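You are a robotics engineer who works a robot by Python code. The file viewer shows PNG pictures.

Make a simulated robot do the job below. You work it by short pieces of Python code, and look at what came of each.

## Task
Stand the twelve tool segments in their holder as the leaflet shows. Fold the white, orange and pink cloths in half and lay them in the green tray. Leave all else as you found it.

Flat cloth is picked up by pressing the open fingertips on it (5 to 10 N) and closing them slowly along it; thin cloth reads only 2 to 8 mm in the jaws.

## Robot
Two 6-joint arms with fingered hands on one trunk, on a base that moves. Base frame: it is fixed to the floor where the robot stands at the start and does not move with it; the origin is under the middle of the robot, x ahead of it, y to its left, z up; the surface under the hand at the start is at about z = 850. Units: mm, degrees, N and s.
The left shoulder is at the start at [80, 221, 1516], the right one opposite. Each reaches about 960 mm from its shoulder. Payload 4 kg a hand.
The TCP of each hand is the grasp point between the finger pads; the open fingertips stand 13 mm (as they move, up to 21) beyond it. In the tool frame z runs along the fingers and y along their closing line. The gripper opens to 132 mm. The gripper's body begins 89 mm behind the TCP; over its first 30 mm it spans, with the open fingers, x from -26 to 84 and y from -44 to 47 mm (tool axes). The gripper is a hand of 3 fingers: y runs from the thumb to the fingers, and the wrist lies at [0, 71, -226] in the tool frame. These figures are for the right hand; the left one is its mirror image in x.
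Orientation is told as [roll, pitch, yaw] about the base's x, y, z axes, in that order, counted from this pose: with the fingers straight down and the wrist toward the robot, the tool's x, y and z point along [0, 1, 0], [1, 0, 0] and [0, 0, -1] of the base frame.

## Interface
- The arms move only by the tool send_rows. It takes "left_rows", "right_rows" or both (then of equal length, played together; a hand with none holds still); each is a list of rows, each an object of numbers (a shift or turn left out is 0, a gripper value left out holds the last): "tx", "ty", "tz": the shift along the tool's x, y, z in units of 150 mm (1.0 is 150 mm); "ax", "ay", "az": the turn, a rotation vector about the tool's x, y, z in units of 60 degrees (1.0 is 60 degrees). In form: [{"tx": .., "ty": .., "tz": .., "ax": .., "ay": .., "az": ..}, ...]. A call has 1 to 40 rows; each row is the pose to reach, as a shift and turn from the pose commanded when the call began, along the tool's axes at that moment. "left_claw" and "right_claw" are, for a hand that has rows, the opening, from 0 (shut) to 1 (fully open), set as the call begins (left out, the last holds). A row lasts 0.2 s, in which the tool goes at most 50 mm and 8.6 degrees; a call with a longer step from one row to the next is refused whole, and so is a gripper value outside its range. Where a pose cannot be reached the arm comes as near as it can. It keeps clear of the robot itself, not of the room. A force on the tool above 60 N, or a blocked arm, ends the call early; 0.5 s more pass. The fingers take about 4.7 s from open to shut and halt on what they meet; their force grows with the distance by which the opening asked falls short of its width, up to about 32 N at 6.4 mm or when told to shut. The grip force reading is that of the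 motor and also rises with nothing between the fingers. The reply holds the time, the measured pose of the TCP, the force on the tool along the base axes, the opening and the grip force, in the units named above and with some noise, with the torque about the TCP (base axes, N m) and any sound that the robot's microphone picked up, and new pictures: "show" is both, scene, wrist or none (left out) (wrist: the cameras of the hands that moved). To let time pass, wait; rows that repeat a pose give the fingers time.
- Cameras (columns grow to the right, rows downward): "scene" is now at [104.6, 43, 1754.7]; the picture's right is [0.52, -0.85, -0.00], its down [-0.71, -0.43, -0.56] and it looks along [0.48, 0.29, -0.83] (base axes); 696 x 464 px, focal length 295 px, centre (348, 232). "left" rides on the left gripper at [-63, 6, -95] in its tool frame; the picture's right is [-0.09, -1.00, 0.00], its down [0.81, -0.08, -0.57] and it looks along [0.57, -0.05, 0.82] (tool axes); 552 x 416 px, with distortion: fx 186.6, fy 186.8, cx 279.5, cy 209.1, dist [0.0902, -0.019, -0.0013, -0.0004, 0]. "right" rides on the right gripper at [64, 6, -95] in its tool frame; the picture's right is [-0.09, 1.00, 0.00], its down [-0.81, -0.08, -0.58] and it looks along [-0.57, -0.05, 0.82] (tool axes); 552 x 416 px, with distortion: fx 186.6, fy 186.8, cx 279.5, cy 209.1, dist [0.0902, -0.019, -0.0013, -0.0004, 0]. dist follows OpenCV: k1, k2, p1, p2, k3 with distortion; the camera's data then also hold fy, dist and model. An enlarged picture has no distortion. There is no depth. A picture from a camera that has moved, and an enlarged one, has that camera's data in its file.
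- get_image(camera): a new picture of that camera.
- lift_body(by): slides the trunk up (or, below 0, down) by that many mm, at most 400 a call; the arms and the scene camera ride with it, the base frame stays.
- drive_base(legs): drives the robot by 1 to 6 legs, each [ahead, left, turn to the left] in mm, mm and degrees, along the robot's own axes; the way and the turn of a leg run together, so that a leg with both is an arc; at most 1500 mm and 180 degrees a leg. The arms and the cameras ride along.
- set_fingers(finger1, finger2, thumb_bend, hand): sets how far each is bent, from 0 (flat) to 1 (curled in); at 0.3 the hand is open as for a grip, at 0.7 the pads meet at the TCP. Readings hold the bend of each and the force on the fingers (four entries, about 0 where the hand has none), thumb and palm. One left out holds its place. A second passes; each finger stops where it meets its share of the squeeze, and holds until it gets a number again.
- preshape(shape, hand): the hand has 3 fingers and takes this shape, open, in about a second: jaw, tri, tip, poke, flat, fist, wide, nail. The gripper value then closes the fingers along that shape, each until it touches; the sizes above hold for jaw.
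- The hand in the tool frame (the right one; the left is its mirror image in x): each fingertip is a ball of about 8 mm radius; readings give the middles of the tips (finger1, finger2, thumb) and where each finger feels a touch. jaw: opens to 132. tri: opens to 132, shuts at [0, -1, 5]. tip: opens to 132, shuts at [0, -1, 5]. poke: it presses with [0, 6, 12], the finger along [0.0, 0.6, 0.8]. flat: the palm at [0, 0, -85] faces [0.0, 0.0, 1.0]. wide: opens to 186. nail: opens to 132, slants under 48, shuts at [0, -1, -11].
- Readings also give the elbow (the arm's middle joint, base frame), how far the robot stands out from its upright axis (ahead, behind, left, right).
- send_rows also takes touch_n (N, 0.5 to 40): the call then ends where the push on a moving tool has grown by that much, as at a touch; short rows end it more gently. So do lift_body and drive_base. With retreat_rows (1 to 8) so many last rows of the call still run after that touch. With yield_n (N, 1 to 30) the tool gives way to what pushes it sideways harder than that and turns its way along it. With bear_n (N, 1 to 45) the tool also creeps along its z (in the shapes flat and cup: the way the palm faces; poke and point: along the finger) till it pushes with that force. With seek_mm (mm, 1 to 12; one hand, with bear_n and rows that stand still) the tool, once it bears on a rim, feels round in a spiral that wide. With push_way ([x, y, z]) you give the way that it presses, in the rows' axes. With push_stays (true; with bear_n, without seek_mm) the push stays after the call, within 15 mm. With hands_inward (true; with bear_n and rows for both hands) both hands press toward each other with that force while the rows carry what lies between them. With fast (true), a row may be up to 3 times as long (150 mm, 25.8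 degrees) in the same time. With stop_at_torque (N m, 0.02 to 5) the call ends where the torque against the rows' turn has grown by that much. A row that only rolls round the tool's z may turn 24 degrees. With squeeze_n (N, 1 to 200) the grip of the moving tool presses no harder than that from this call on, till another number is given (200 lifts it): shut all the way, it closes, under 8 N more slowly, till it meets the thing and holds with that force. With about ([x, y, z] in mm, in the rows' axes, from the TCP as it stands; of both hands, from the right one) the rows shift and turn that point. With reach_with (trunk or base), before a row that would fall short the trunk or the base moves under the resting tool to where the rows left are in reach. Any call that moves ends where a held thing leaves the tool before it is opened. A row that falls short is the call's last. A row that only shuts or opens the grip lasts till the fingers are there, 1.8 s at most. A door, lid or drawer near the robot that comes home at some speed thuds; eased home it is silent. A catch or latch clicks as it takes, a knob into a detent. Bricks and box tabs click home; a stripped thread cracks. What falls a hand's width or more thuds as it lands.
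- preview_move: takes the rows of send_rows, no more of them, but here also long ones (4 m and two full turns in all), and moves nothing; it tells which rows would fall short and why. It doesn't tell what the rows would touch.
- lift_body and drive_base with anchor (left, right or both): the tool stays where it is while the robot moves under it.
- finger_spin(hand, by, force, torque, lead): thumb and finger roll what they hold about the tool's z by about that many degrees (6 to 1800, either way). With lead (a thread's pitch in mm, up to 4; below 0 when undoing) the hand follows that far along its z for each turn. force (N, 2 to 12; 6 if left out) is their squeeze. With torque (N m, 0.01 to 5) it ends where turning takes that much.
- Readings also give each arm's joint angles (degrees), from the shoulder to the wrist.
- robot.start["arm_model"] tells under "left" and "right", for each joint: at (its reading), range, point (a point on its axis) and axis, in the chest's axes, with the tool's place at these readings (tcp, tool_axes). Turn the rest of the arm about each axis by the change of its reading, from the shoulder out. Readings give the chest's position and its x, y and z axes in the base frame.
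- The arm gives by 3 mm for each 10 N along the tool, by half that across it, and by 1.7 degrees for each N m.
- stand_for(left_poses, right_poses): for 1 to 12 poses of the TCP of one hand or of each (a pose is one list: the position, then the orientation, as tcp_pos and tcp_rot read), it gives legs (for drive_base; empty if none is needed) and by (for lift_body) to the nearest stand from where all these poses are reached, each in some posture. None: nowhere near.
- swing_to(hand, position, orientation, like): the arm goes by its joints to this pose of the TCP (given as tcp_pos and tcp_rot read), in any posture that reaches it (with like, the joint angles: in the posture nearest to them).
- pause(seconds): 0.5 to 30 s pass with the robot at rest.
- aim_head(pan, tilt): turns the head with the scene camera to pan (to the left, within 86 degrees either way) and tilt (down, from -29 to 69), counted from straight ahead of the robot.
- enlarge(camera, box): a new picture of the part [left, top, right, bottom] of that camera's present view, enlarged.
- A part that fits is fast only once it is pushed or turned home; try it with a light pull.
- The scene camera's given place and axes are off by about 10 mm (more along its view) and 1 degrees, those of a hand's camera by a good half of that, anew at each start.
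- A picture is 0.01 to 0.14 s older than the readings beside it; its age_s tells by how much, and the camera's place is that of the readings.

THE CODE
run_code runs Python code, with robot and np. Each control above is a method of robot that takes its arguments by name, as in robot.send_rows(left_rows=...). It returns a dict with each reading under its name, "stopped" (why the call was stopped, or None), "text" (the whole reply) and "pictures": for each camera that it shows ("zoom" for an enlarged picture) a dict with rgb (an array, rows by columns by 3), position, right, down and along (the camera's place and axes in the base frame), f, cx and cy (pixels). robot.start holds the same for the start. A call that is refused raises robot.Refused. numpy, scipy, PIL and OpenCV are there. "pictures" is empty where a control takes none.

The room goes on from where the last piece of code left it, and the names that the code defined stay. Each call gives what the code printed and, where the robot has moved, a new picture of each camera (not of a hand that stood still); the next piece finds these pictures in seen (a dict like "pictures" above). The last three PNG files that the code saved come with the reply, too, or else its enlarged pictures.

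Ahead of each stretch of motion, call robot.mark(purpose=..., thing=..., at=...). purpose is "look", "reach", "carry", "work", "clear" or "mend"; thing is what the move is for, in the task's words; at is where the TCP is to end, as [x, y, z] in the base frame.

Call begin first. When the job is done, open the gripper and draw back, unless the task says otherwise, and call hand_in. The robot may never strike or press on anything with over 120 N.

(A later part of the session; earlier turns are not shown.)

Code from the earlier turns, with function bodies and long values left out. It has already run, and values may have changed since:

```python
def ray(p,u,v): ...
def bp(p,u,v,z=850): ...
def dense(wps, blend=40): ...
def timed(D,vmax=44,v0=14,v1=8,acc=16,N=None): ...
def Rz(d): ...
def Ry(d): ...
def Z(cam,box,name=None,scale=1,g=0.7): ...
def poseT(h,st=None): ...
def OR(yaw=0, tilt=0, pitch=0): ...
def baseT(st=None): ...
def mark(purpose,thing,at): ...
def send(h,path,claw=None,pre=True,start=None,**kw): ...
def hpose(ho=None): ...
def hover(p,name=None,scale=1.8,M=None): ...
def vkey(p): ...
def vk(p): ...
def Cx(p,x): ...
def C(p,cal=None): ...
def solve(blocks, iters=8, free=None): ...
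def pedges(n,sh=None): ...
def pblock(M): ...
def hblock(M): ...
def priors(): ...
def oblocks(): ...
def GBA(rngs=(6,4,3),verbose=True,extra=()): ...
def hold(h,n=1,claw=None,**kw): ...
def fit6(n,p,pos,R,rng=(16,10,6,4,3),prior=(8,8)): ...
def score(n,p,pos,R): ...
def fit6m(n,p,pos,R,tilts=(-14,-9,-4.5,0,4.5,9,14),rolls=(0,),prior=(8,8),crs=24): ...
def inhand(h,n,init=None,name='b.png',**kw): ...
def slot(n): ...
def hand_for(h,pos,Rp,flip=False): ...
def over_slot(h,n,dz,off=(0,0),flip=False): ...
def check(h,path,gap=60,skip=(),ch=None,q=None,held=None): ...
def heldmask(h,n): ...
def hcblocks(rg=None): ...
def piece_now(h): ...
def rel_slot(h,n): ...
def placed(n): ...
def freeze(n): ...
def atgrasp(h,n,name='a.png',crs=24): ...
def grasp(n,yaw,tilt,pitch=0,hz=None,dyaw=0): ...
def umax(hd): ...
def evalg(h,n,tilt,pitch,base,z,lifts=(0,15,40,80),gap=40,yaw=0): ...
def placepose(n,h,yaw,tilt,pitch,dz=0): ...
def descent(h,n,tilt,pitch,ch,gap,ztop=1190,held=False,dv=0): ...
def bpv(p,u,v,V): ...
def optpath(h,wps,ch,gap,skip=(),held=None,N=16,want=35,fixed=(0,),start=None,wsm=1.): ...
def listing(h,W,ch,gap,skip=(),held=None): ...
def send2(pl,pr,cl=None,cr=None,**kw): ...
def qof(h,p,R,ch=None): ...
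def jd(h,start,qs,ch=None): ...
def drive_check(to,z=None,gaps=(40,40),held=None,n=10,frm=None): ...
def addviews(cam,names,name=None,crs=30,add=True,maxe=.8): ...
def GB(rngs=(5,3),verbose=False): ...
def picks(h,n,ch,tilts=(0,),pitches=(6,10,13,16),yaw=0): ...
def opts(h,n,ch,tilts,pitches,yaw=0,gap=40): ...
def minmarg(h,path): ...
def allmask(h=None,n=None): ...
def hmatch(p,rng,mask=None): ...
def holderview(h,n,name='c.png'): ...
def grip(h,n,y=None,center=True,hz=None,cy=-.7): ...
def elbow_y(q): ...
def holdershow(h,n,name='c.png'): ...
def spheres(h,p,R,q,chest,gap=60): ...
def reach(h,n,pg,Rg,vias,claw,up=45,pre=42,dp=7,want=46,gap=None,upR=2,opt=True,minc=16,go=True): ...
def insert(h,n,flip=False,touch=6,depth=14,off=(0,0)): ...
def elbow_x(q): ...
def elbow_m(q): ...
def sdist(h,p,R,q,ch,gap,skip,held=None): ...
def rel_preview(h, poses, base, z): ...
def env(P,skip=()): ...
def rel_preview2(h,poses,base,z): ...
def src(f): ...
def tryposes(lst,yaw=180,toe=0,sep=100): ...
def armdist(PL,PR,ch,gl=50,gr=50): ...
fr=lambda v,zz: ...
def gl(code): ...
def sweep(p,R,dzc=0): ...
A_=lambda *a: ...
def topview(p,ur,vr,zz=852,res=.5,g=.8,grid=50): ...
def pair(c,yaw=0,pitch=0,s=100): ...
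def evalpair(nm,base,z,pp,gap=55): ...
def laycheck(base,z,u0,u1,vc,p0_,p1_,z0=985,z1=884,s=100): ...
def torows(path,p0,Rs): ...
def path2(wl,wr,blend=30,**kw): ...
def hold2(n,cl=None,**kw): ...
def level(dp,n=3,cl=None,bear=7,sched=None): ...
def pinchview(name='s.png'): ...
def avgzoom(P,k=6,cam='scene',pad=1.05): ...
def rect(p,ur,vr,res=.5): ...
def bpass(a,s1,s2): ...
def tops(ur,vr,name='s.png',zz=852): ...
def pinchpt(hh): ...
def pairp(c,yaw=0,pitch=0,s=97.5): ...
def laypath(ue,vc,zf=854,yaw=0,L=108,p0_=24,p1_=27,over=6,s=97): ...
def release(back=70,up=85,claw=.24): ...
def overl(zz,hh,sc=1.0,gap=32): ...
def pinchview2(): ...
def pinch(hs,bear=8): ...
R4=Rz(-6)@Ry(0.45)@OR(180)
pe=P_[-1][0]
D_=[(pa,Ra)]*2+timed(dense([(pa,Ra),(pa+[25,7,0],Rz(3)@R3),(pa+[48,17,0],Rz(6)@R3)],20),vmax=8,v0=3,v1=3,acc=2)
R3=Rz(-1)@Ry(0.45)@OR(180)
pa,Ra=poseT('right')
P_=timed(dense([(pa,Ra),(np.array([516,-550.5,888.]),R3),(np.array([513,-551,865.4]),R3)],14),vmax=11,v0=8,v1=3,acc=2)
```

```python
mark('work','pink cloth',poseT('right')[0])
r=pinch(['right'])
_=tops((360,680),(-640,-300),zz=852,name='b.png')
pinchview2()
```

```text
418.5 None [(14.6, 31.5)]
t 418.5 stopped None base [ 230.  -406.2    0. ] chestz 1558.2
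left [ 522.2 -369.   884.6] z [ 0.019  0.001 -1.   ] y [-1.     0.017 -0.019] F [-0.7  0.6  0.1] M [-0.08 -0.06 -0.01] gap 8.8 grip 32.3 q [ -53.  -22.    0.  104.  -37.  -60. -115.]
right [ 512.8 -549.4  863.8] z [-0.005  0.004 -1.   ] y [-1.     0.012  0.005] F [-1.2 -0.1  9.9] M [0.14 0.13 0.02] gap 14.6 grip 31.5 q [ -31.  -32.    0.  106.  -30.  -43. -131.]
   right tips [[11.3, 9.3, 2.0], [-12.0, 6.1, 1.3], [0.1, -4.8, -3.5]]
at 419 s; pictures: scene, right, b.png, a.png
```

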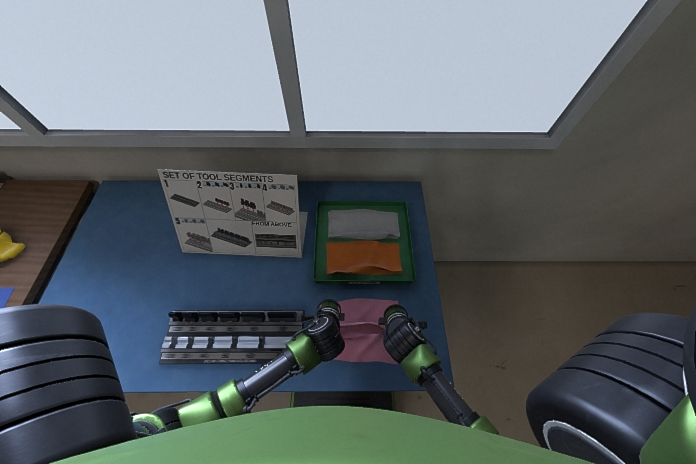

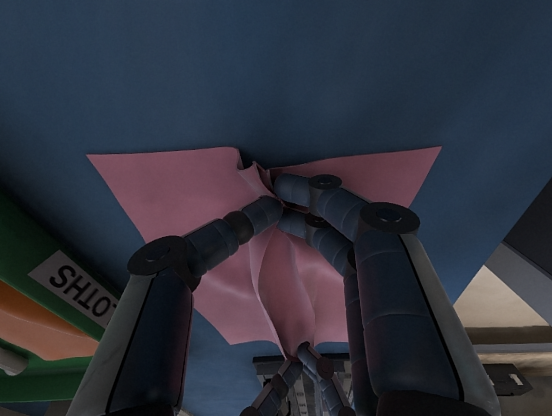

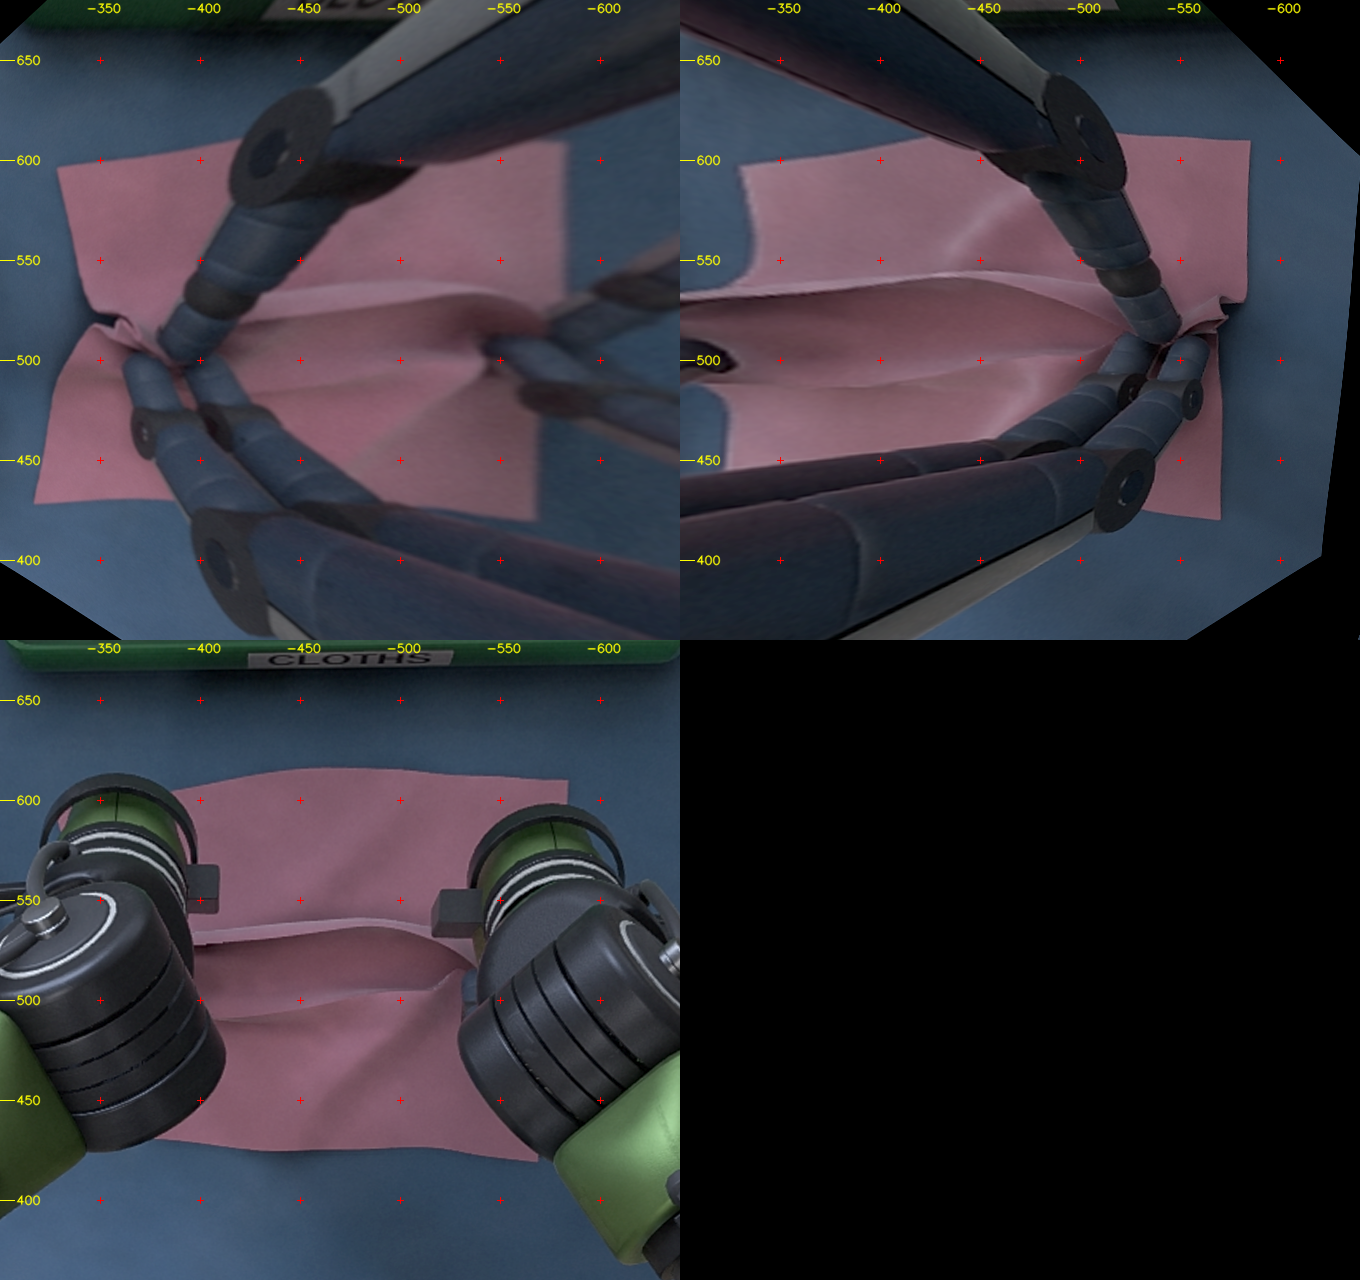

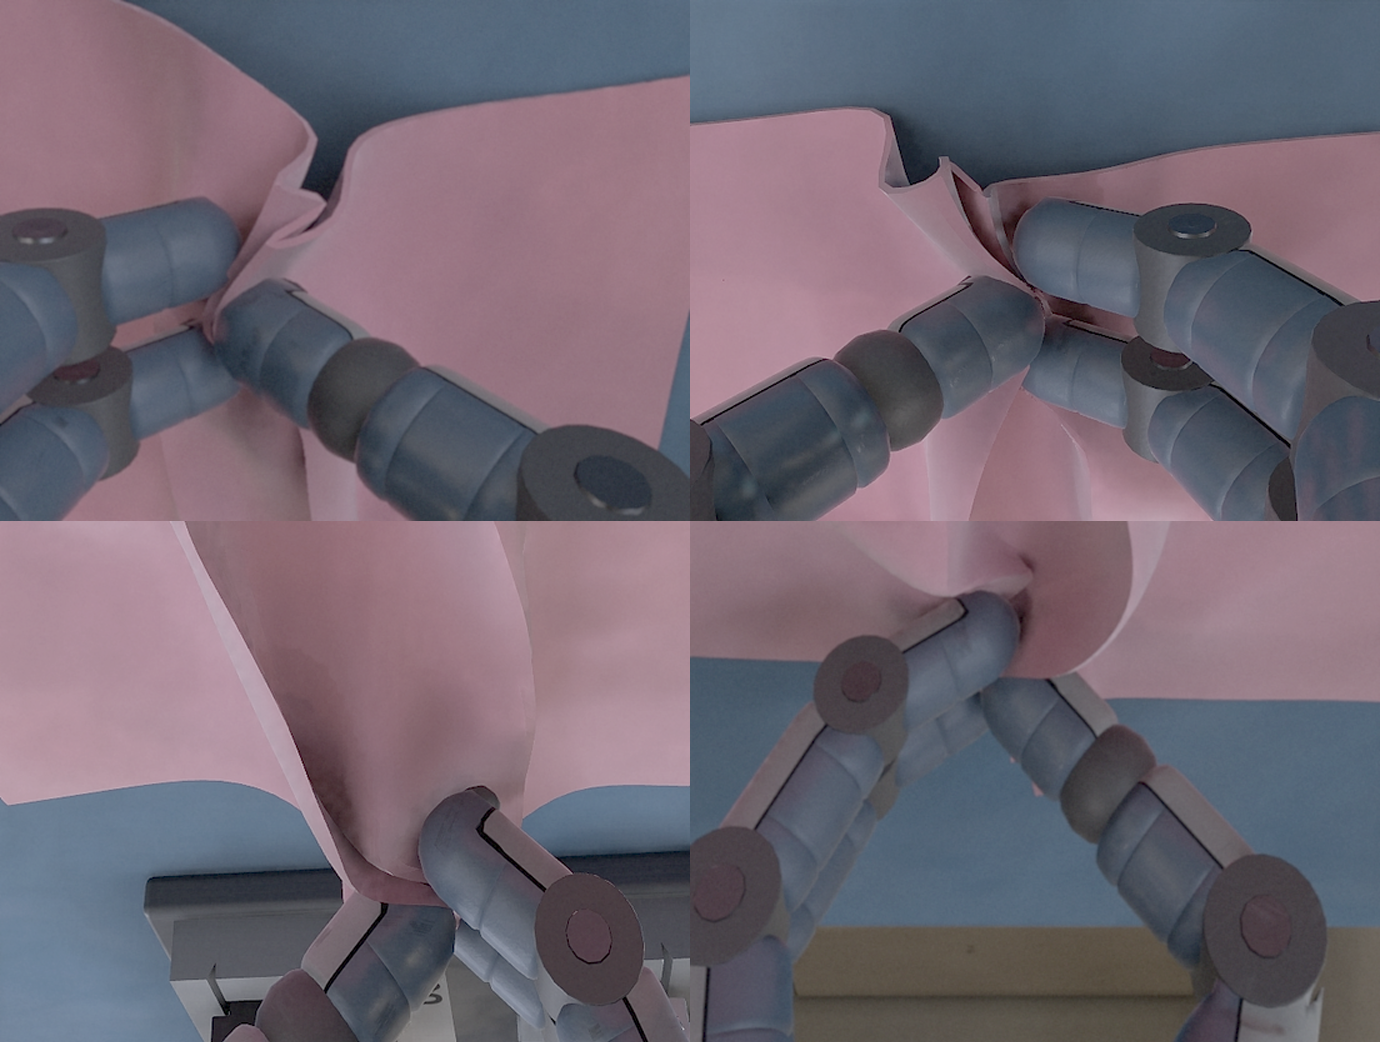

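```python
pl0,Rl0=poseT('left'); pr0,Rr0=poseT('right')
W=[pairp((511,-461,905),0,2,92),pairp((520,-464,970),0,12,95),pairp((570,-468,1015),0.3,20,96),pairp((700,-472,1020),0.3,23,96)]
PL,PR=path2([(pl0+[0,0,6],Rl0)]+[w[0] for w in W],[(pr0+[0,0,14],Rr0)]+[w[1] for w in W],blend=30,vmax=22,v0=4,v1=8,acc=2)
print(len(PL)); check('left',PL,14); check('right',PR,14)
print([ (round(np.linalg.norm((a[0]+a[1]@pinchpt('left'))-(b[0]+b[1]@pinchpt('right'))))) for a,b in zip(PL,PR)])
print([ (round(a[0][0]),round(a[0][2]),round(b[0][0]),round(b[0][2])) for a,b in zip(PL,PR)])
```

```text
20
left n 20 dmax 499 margin 25.7 qend [ -38.  -11.    0.  111.  -44.  -52. -131.] min [ -59.  -26.    0.  105.  -51.  -67. -131.] max [ -38.  -11.    0.  121.  -37.  -52. -112.] maxstep 3.0
  clear [(25, 'table', 'tip', 0), (65, 'p80', 'cam', 0), (66, 'holder', 'tip', 0), (84, 'd80', 'cam', 0), (90, 'tray', 'finger', 0), (152, 'leaf', 'tip', 19), (195, 'stand', 'tip', 19)]
right n 20 dmax 488 margin 15.8 qend [ -14.  -21.    0.  119.  -21.  -37. -156.] min [ -36.  -41.    0.  107.  -41.  -46. -156.] max [ -14.  -21.    0.  128.  -21.  -37. -125.] maxstep 5.0
  clear [(5, 'table', 'tip', 0), (87, 'tray', 'finger', 0), (244, 'holder', 'finger', 0), (252, 'p80', 'block', 0), (258, 'd80', 'block', 0), (317, 'leaf', 'tip', 19)]
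[182, 182, 182, 183, 185, 186, 187, 189, 190, 191, 191, 192, 192, 192, 192, 192, 192, 192, 192, 192]
[(522, 889, 513, 869), (523, 896, 513, 876), (525, 904, 513, 884), (527, 913, 513, 895), (528, 925, 513, 907), (530, 938, 515, 922), (532, 954, 517, 938), (538, 970, 521, 955), (547, 986, 529, 974), (561, 1001, 543, 990), (578, 1013, 560, 1003), (597, 1021, 579, 1013), (617, 1023, 600, 1017), (636, 1024, 621, 1017), (653, 1025, 639, 1018), (669, 1026, 655, 1019), (682, 1026, 670, 1019), (694, 1027, 682, 1020), (705, 1027, 693, 1020), (713, 1028, 702, 1021)]
at 419 s; pictures: none, as the robot has not moved
```

```python
mark('carry','pink cloth',np.array([805,-568,895.]))
r=send2(PL,PR)
a=robot.enlarge(camera='right',box=[200,70,400,220])
c=robot.enlarge(camera='left',box=[160,70,360,220])
b=robot.enlarge(camera='scene',box=[300,200,440,293])
```

```text
t 423.1 stopped None base [ 230.  -406.2    0. ] chestz 1558.0
left [ 714.5 -377.1 1027.7] z [ 0.389  0.003 -0.921] y [-0.921 -0.006 -0.389] F [-2.3 -2.9 -0.1] M [-0.11 -0.23 -0.1 ] gap 8.5 grip 31.9 q [ -38.  -10.    0.  111.  -44.  -53. -130.]
right [ 703.  -569.2 1016.9] z [ 0.384 -0.001 -0.923] y [-0.923 -0.002 -0.384] F [-0.6  3.4  0.6] M [ 0.14 -0.03  0.04] gap 9.9 grip 31.7 q [ -14.  -21.    0.  118.  -22.  -37. -156.]
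at 423 s; pictures: scene, right, left, 988_zoom.png, 989_zoom.png, 990_zoom.png
```

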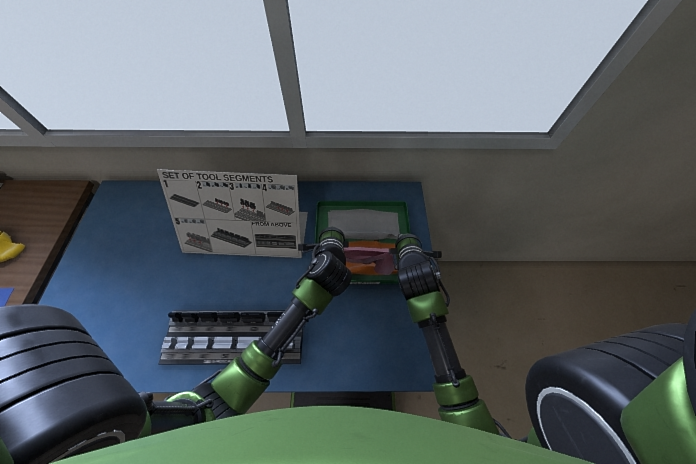

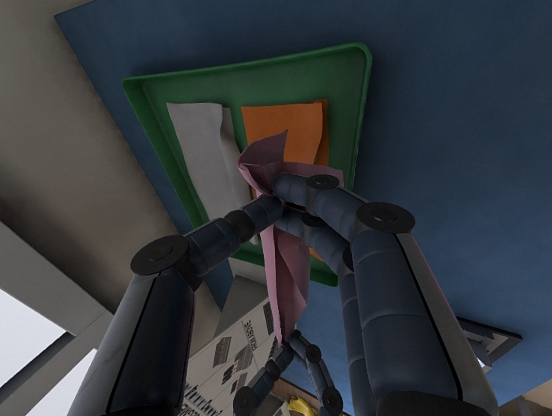

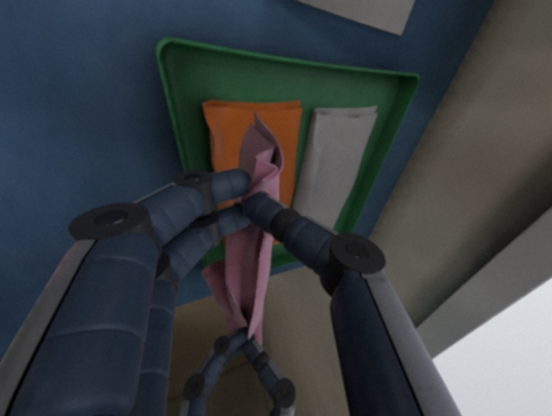

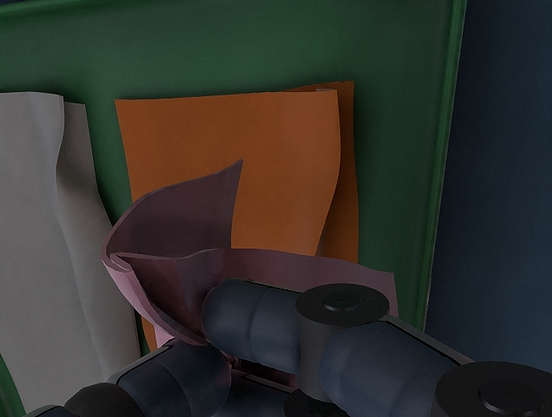

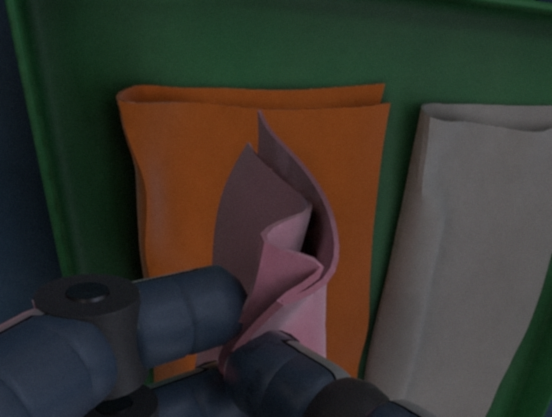

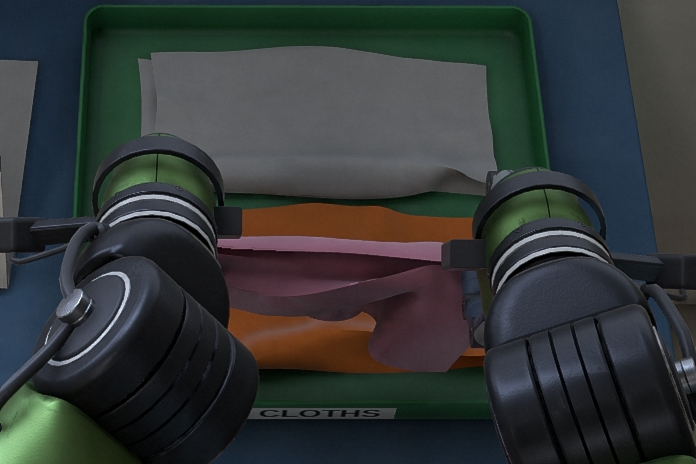

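```python
zr=Z('right',[220,110,380,230],'a.png',scale=1.5,g=.6)
zl=Z('left',[180,230,310,360],'b.png',scale=1.5,g=.6)
zs=Z('scene',[335,235,415,288],'c.png',scale=1.5,g=.6)
for z_ in (zr,zl,zs): print(z_['rgb'].shape)
```

```text
(417, 552, 3)
(417, 552, 3)
(464, 696, 3)
at 424 s; pictures: a.png, b.png, c.png
```

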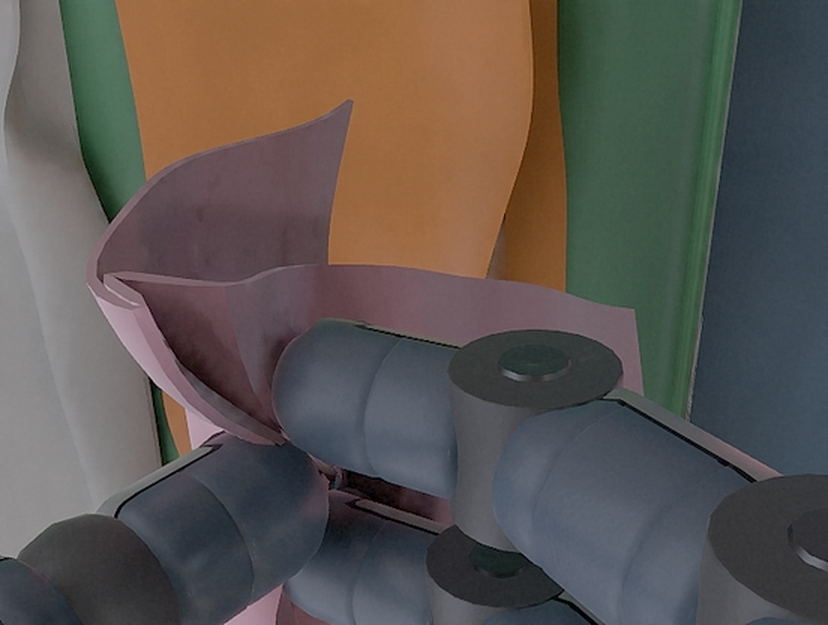

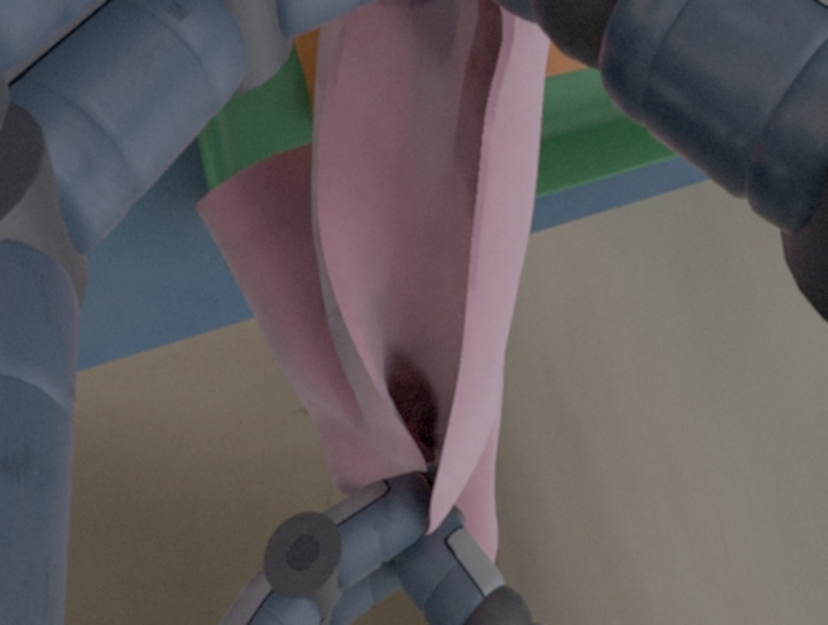

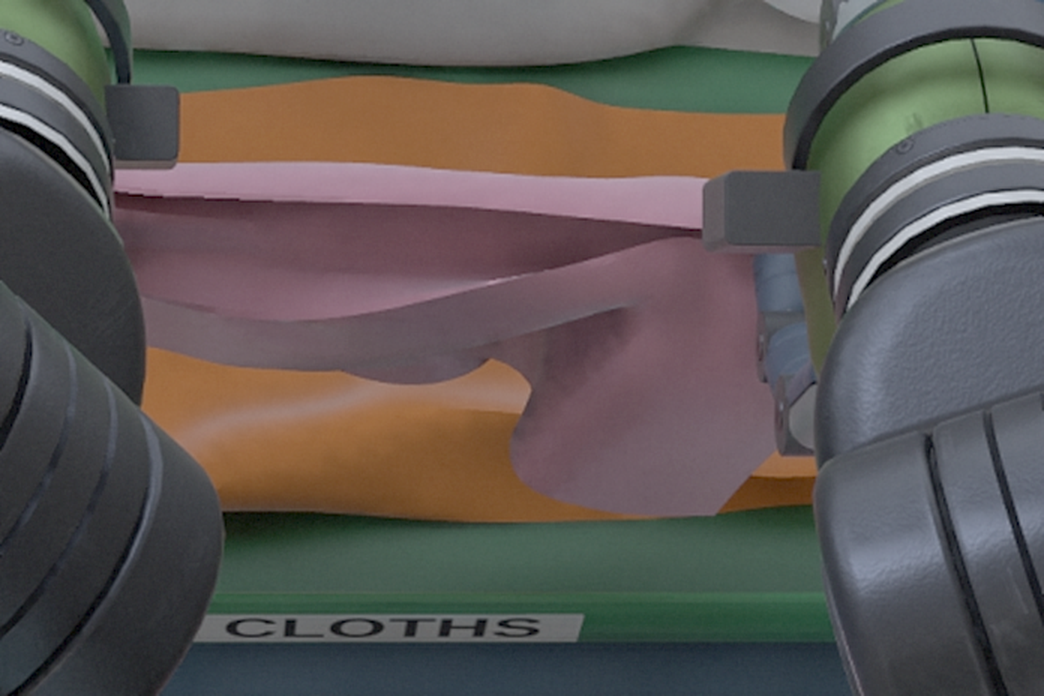

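```python
def tri_(obs):
    A=np.zeros((3,3)); b_=np.zeros(3); rs=[]
    for z_,u_,v_ in obs:
        o,d=ray(C(z_),u_,v_); M=np.eye(3)-np.outer(d,d); A+=M; b_+=M@o; rs.append((o,d))
    X=np.linalg.solve(A,b_); return X.round(1),[round(float(np.linalg.norm(np.cross(X-o,d))),1) for o,d in rs]
print('NR corner',tri_([(zr,635/1.5,310/1.5),(zs,718/1.5,514/1.5)]))
print('with left',tri_([(zr,635/1.5,310/1.5),(zs,718/1.5,514/1.5),(zl,200/1.5,207/1.5)]))
for z_ in (895,905,915,925): print(z_,'FR',bp(C(zr),351/1.5,100/1.5,z_).round(), 'lobe',bp(C(zs),515/1.5,455/1.5,z_).round(),'mid',bp(C(zs),420/1.5,383/1.5,z_).round())
print([ (poseT(h_)[0]+poseT(h_)[1]@pinchpt(h_)).round() for h_ in ('left','right')])
```

```text
NR corner (array([ 675.4, -552.5,  921.4]), [0.0, 0.0])
with left (array([ 671.7, -551.8,  921.8]), [3.8, 3.3, 7.0])
895 FR [ 740. -583.  895.] lobe [ 701. -506.  895.] mid [ 720. -483.  895.]
905 FR [ 736. -585.  905.] lobe [ 697. -505.  905.] mid [ 716. -482.  905.]
915 FR [ 732. -588.  915.] lobe [ 693. -504.  915.] mid [ 712. -481.  915.]
925 FR [ 728. -590.  925.] lobe [ 689. -503.  925.] mid [ 707. -480.  925.]
[array([ 701., -377., 1020.]), array([ 702., -569., 1015.])]
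at 424 s; pictures: none, as the robot has not moved
```

```python
vc=-472
top=pairp((925,vc,978),0.3,27,96)
mid=pairp((830,vc,1015),0.3,25,96)
PL,PR=path2([mid[0],top[0]],[mid[1],top[1]],blend=50,vmax=26,v0=6,v1=4,acc=3)
print(len(PL)); check('left',PL,12); check('right',PR,12)
LPk=[pairp((900,vc,962),0.3,28,96),pairp((868,vc,948),0.3,29,96),pairp((825,vc,908),0.3,29,96),pairp((790,vc,890),0.3,29,96)]
for i,pp in enumerate([top]+LPk): evalpair(str(i),baseT(),1558,pp,12)
```

```text
15
left n 15 dmax 638 margin 35.3 qend [ -23.   19.    0.   68.  -47.  -29. -128.] min [ -37.  -10.    0.   68.  -47.  -52. -137.] max [ -23.   19.    0.  110.  -39.  -29. -128.] maxstep 5.0
  clear [(21, 'leaf', 'cam', 14), (98, 'tray', 'tip', 14), (109, 'stand', 'cam', 13), (110, 'frame', 'finger', 14), (117, 'table', 'tip', 14), (185, 'p80', 'finger', 0), (201, 'd80', 'fore', 6)]
right n 15 dmax 607 margin 9.0 qend [  -8.   11.    0.   77.  -18.  -23. -160.] min [ -14.  -20.    0.   77.  -21.  -37. -163.] max [  -8.   11.    0.  117.  -16.  -23. -157.] maxstep 4.0
  clear [(95, 'tray', 'tip', 14), (110, 'table', 'tip', 14), (124, 'frame', 'finger', 14), (156, 'wall', 'finger', 14), (254, 'leaf', 'block', 13), (319, 'holder', 'finger', 0), (321, 'p80', 'finger', 0)]
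0 left [ -23.   19.    0.   67.  -47.  -29. -127.] d 640 m 45 elb 221 160 [(21, 'leaf', 'cam'), (98, 'tray', 'tip')]
0 right [  -7.   11.    0.   77.  -17.  -22. -161.] d 610 m 11 elb 184 206 [(95, 'tray', 'tip'), (124, 'frame', 'finger')]
   arms [(93, 'block', 'block')]
1 left [ -24.   15.    0.   69.  -52.  -29. -122.] d 633 m 50 elb 197 166 [(25, 'leaf', 'cam'), (88, 'tray', 'tip')]
1 right [  -8.    7.    0.   79.  -21.  -20. -157.] d 603 m 15 elb 159 209 [(83, 'tray', 'tip'), (151, 'frame', 'finger')]
   arms [(93, 'block', 'block')]
2 left [ -26.   10.    0.   73.  -57.  -29. -116.] d 621 m 56 elb 168 175 [(37, 'leaf', 'cam'), (77, 'tray', 'tip')]
2 right [  -9.    2.    0.   82.  -27.  -17. -151.] d 592 m 21 elb 127 213 [(72, 'tray', 'tip'), (185, 'frame', 'finger')]
   arms [(93, 'block', 'block')]
3 left [ -28.    6.    0.   72.  -68.  -29. -103.] d 625 m 69 elb 140 185 [(43, 'tray', 'tip'), (50, 'leaf', 'cam')]
3 right [ -10.   -3.    0.   81.  -44.  -13. -133.] d 597 m 39 elb 95 217 [(36, 'tray', 'tip'), (236, 'frame', 'finger')]
   arms [(93, 'block', 'block')]
4 left [-31.   2.   0.  74. -73. -30. -97.] d 620 m 68 elb 117 195 [(25, 'tray', 'tip'), (68, 'leaf', 'cam')]
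4 right [ -11.   -7.    0.   82.  -58.  -11. -119.] d 592 m 53 elb 67 222 [(18, 'tray', 'tip'), (275, 'frame', 'finger')]
   arms [(93, 'block', 'block')]
at 424 s; pictures: none, as the robot has not moved
```

```python
vc=-477
top=pairp((922,vc,978),0.3,27,96)
mid=pairp((830,vc,1015),0.3,25,96)
PL,PR=path2([mid[0],top[0]],[mid[1],top[1]],blend=50,vmax=26,v0=6,v1=4,acc=3)
check('left',PL,12); check('right',PR,12)
r=send2(PL,PR)
zr=Z('right',[200,80,400,230],'a.png',scale=1.3,g=.6)
zl=Z('left',[160,70,360,220],'b.png',scale=1.3,g=.6)
zs=Z('scene',[310,190,420,263],'c.png',scale=1.3,g=.6)
```

```text
left n 15 dmax 637 margin 35.9 qend [ -23.   19.    0.   68.  -47.  -30. -127.] min [ -37.  -10.    0.   68.  -47.  -52. -136.] max [ -23.   19.    0.  110.  -39.  -30. -127.] maxstep 5.0
  clear [(27, 'leaf', 'cam', 13), (100, 'tray', 'tip', 14), (113, 'frame', 'finger', 14), (114, 'stand', 'cam', 13), (117, 'table', 'tip', 14), (185, 'p80', 'finger', 0), (200, 'd80', 'fore', 7)]
right n 15 dmax 605 margin 7.7 qend [  -7.   10.    0.   78.  -17.  -23. -162.] min [ -14.  -20.    0.   78.  -21.  -37. -164.] max [  -7.   10.    0.  117.  -14.  -23. -157.] maxstep 4.0
  clear [(93, 'tray', 'tip', 14), (110, 'table', 'tip', 14), (127, 'frame', 'finger', 14), (159, 'wall', 'finger', 14), (259, 'leaf', 'block', 13), (319, 'holder', 'finger', 0), (321, 'p80', 'finger', 0)]
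t 427.1 stopped None base [ 230.  -406.2    0. ] chestz 1558.0
left [ 934.7 -381.1  986.9] z [ 0.457  0.003 -0.889] y [-0.889 -0.006 -0.457] F [-3.  -1.6  0.2] M [-0.23 -0.26 -0.2 ] gap 8.5 grip 31.9 q [ -23.   18.    0.   68.  -48.  -30. -127.]
right [ 922.4 -573.2  980.3] z [ 0.454  0.001 -0.891] y [-0.891 -0.005 -0.454] F [-0.   3.5  0.6] M [0.07 0.05 0.02] gap 9.9 grip 32.0 q [  -7.   10.    0.   79.  -17.  -23. -162.]
at 428 s; pictures: scene, right, left, a.png, b.png, c.png
```

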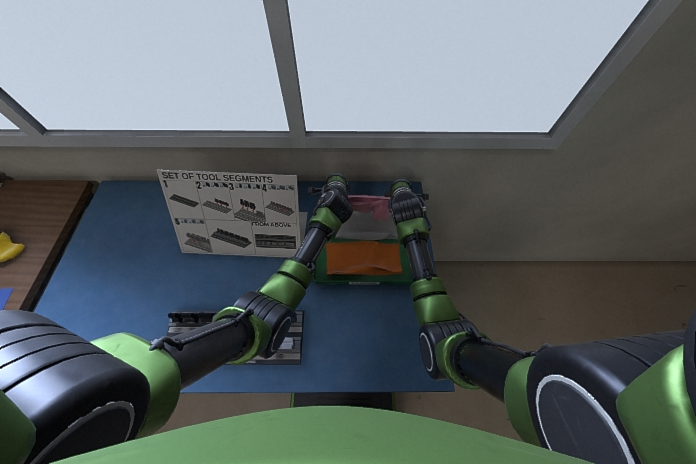

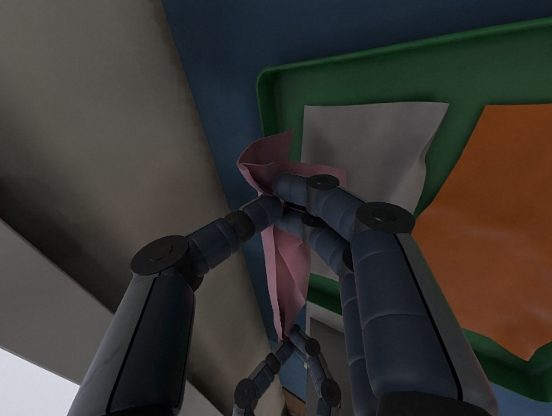

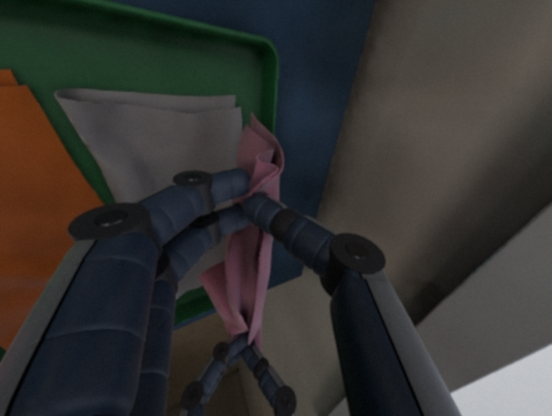

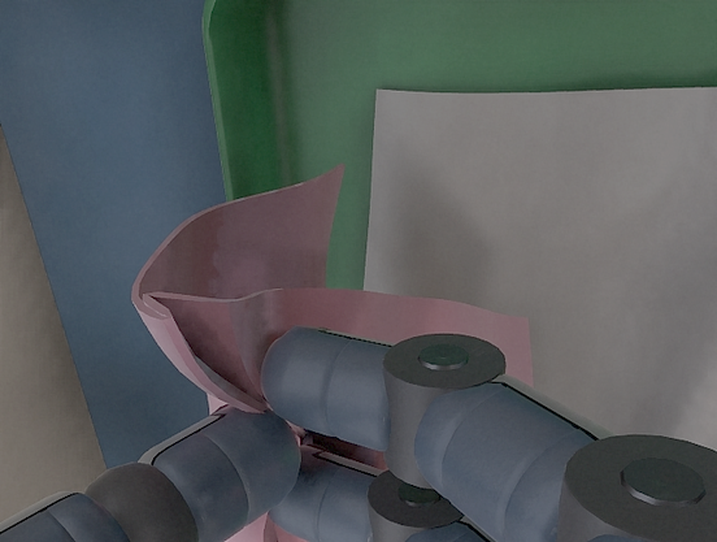

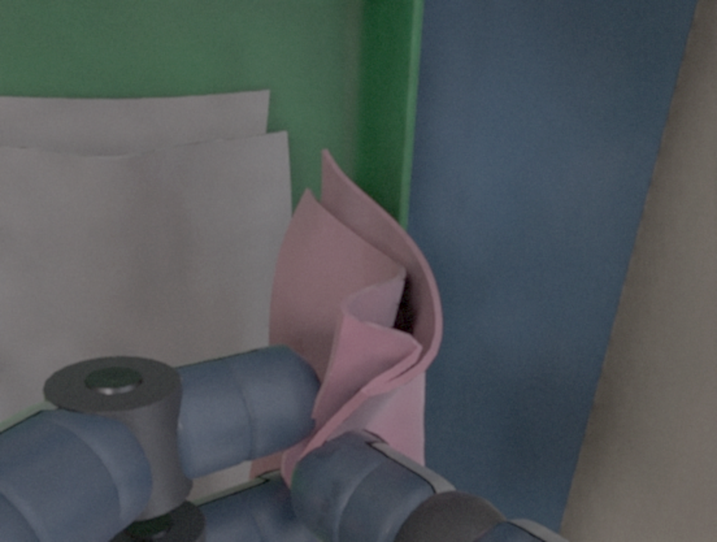

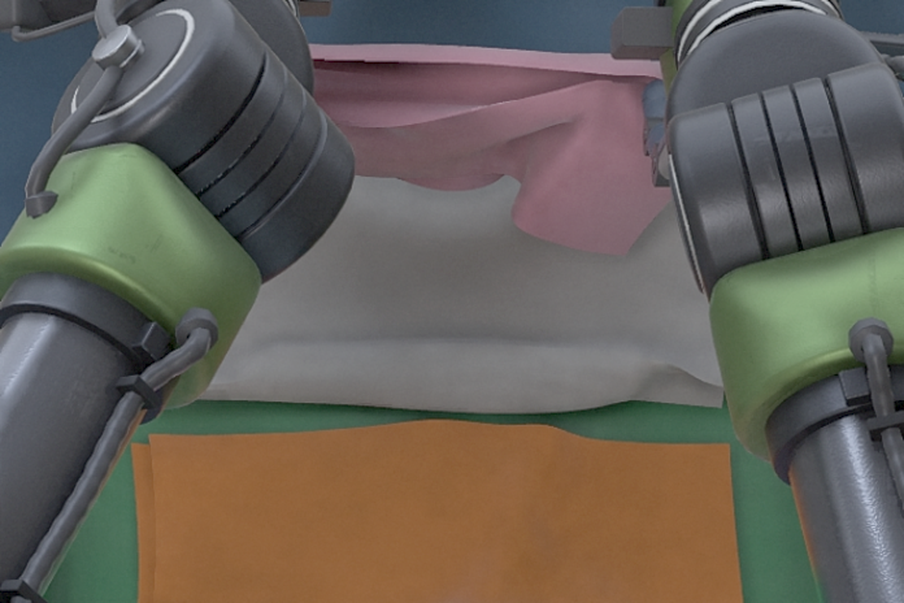

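```python
LPk=[pairp((908,vc,951),0.3,28,96),pairp((852,vc,938),0.3,28,96),pairp((838,vc,928),0.3,27,96)]
PL,PR=path2([x[0] for x in LPk],[x[1] for x in LPk],blend=14,vmax=12,v0=4,v1=6,acc=2)
check('left',PL,12); check('right',PR,12)
r=send2(PL,PR)
zr=Z('right',[170,80,370,230],'a.png',scale=1.3,g=.6)
zl=Z('left',[190,70,390,220],'b.png',scale=1.3,g=.6)
zs=Z('scene',[310,195,420,268],'c.png',scale=1.3,g=.6)
```

```text
left n 11 dmax 640 margin 46.4 qend [ -28.    7.    0.   75.  -58.  -31. -115.] min [ -28.    7.    0.   67.  -58.  -31. -126.] max [ -23.   18.    0.   75.  -49.  -28. -115.] maxstep 2.0
  clear [(27, 'leaf', 'cam', 0), (63, 'tray', 'tip', 10), (67, 'table', 'tip', 10), (114, 'stand', 'cam', 0), (116, 'frame', 'finger', 0), (178, 'p80', 'fore', 10)]
right n 11 dmax 609 margin 11.1 qend [  -9.   -2.    0.   84.  -27.  -17. -150.] min [  -9.   -2.    0.   77.  -27.  -22. -161.] max [  -7.   10.    0.   84.  -18.  -17. -150.] maxstep 2.0
  clear [(56, 'tray', 'tip', 10), (60, 'table', 'tip', 10), (130, 'frame', 'finger', 0), (162, 'wall', 'finger', 0), (259, 'leaf', 'block', 0)]
t 430.2 stopped None base [ 230.  -406.2    0. ] chestz 1558.1
left [ 850.  -380.9  936.8] z [ 0.456 -0.    -0.89 ] y [-0.89  -0.006 -0.456] F [-2.2 -2.1  0.2] M [-0.14 -0.16 -0.15] gap 8.5 grip 32.5 q [ -28.    7.    0.   75.  -58.  -31. -114.]
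right [ 840.2 -573.   929.9] z [ 0.459 -0.    -0.889] y [-0.889 -0.006 -0.459] F [1.  3.8 1. ] M [0.06 0.23 0.  ] gap 9.9 grip 31.9 q [  -9.   -1.    0.   84.  -28.  -17. -150.]
at 430 s; pictures: scene, right, left, a.png, b.png, c.png
```

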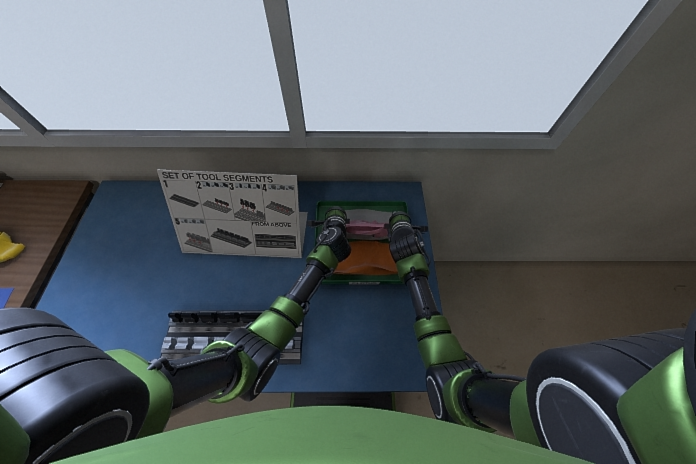

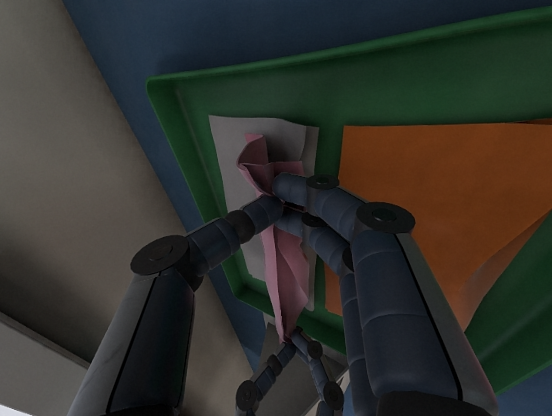

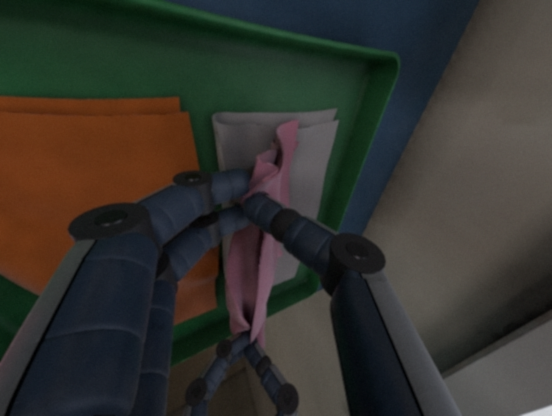

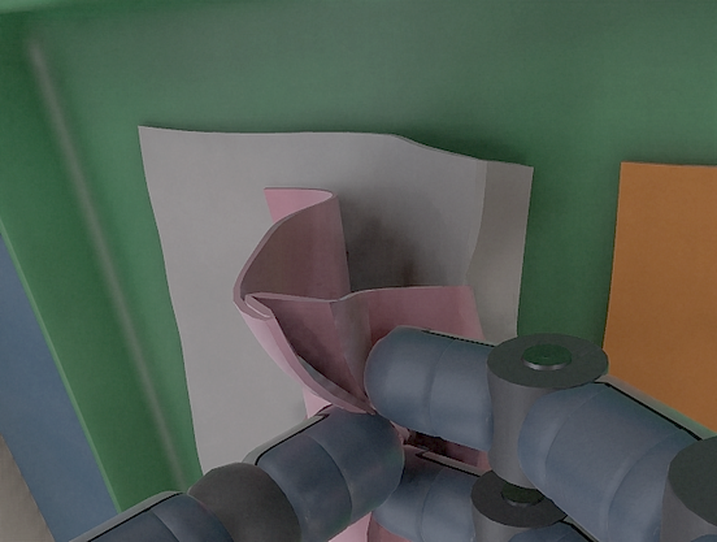

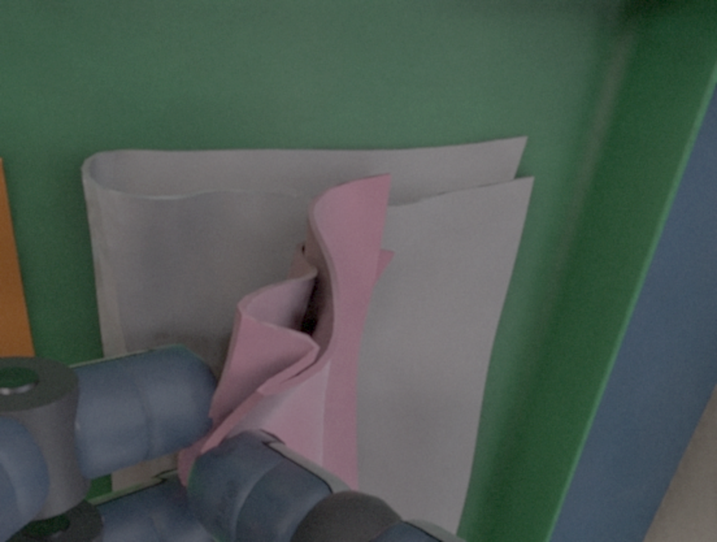

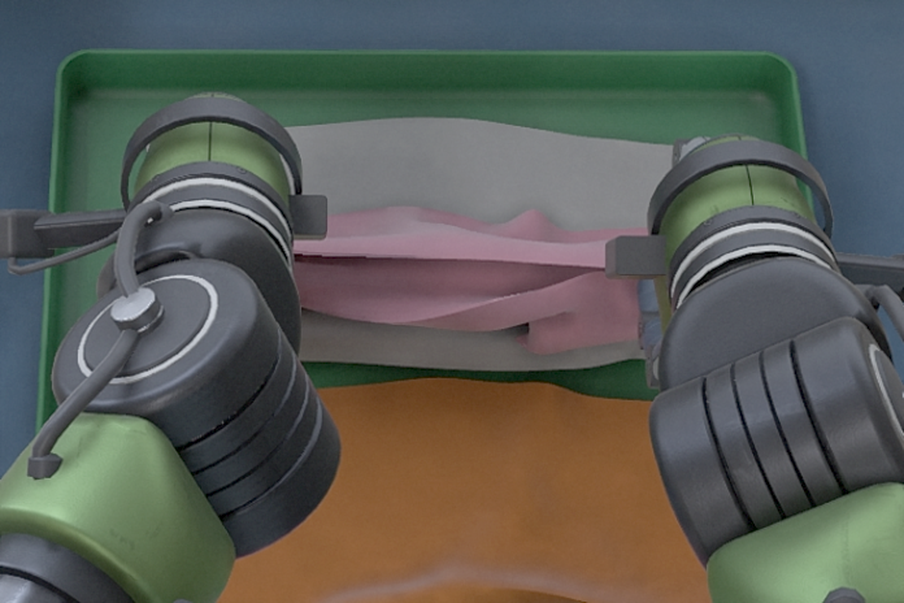

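```python
_=tops((780,1000),(-650,-300),zz=861,name='a.png')
zr=Z('right',[270,140,340,250],'b.png',scale=1.5,g=.6)
zl=Z('left',[215,215,300,345],'c.png',scale=1.5,g=.6)
```

```text
at 430 s; pictures: a.png, b.png, c.png
```

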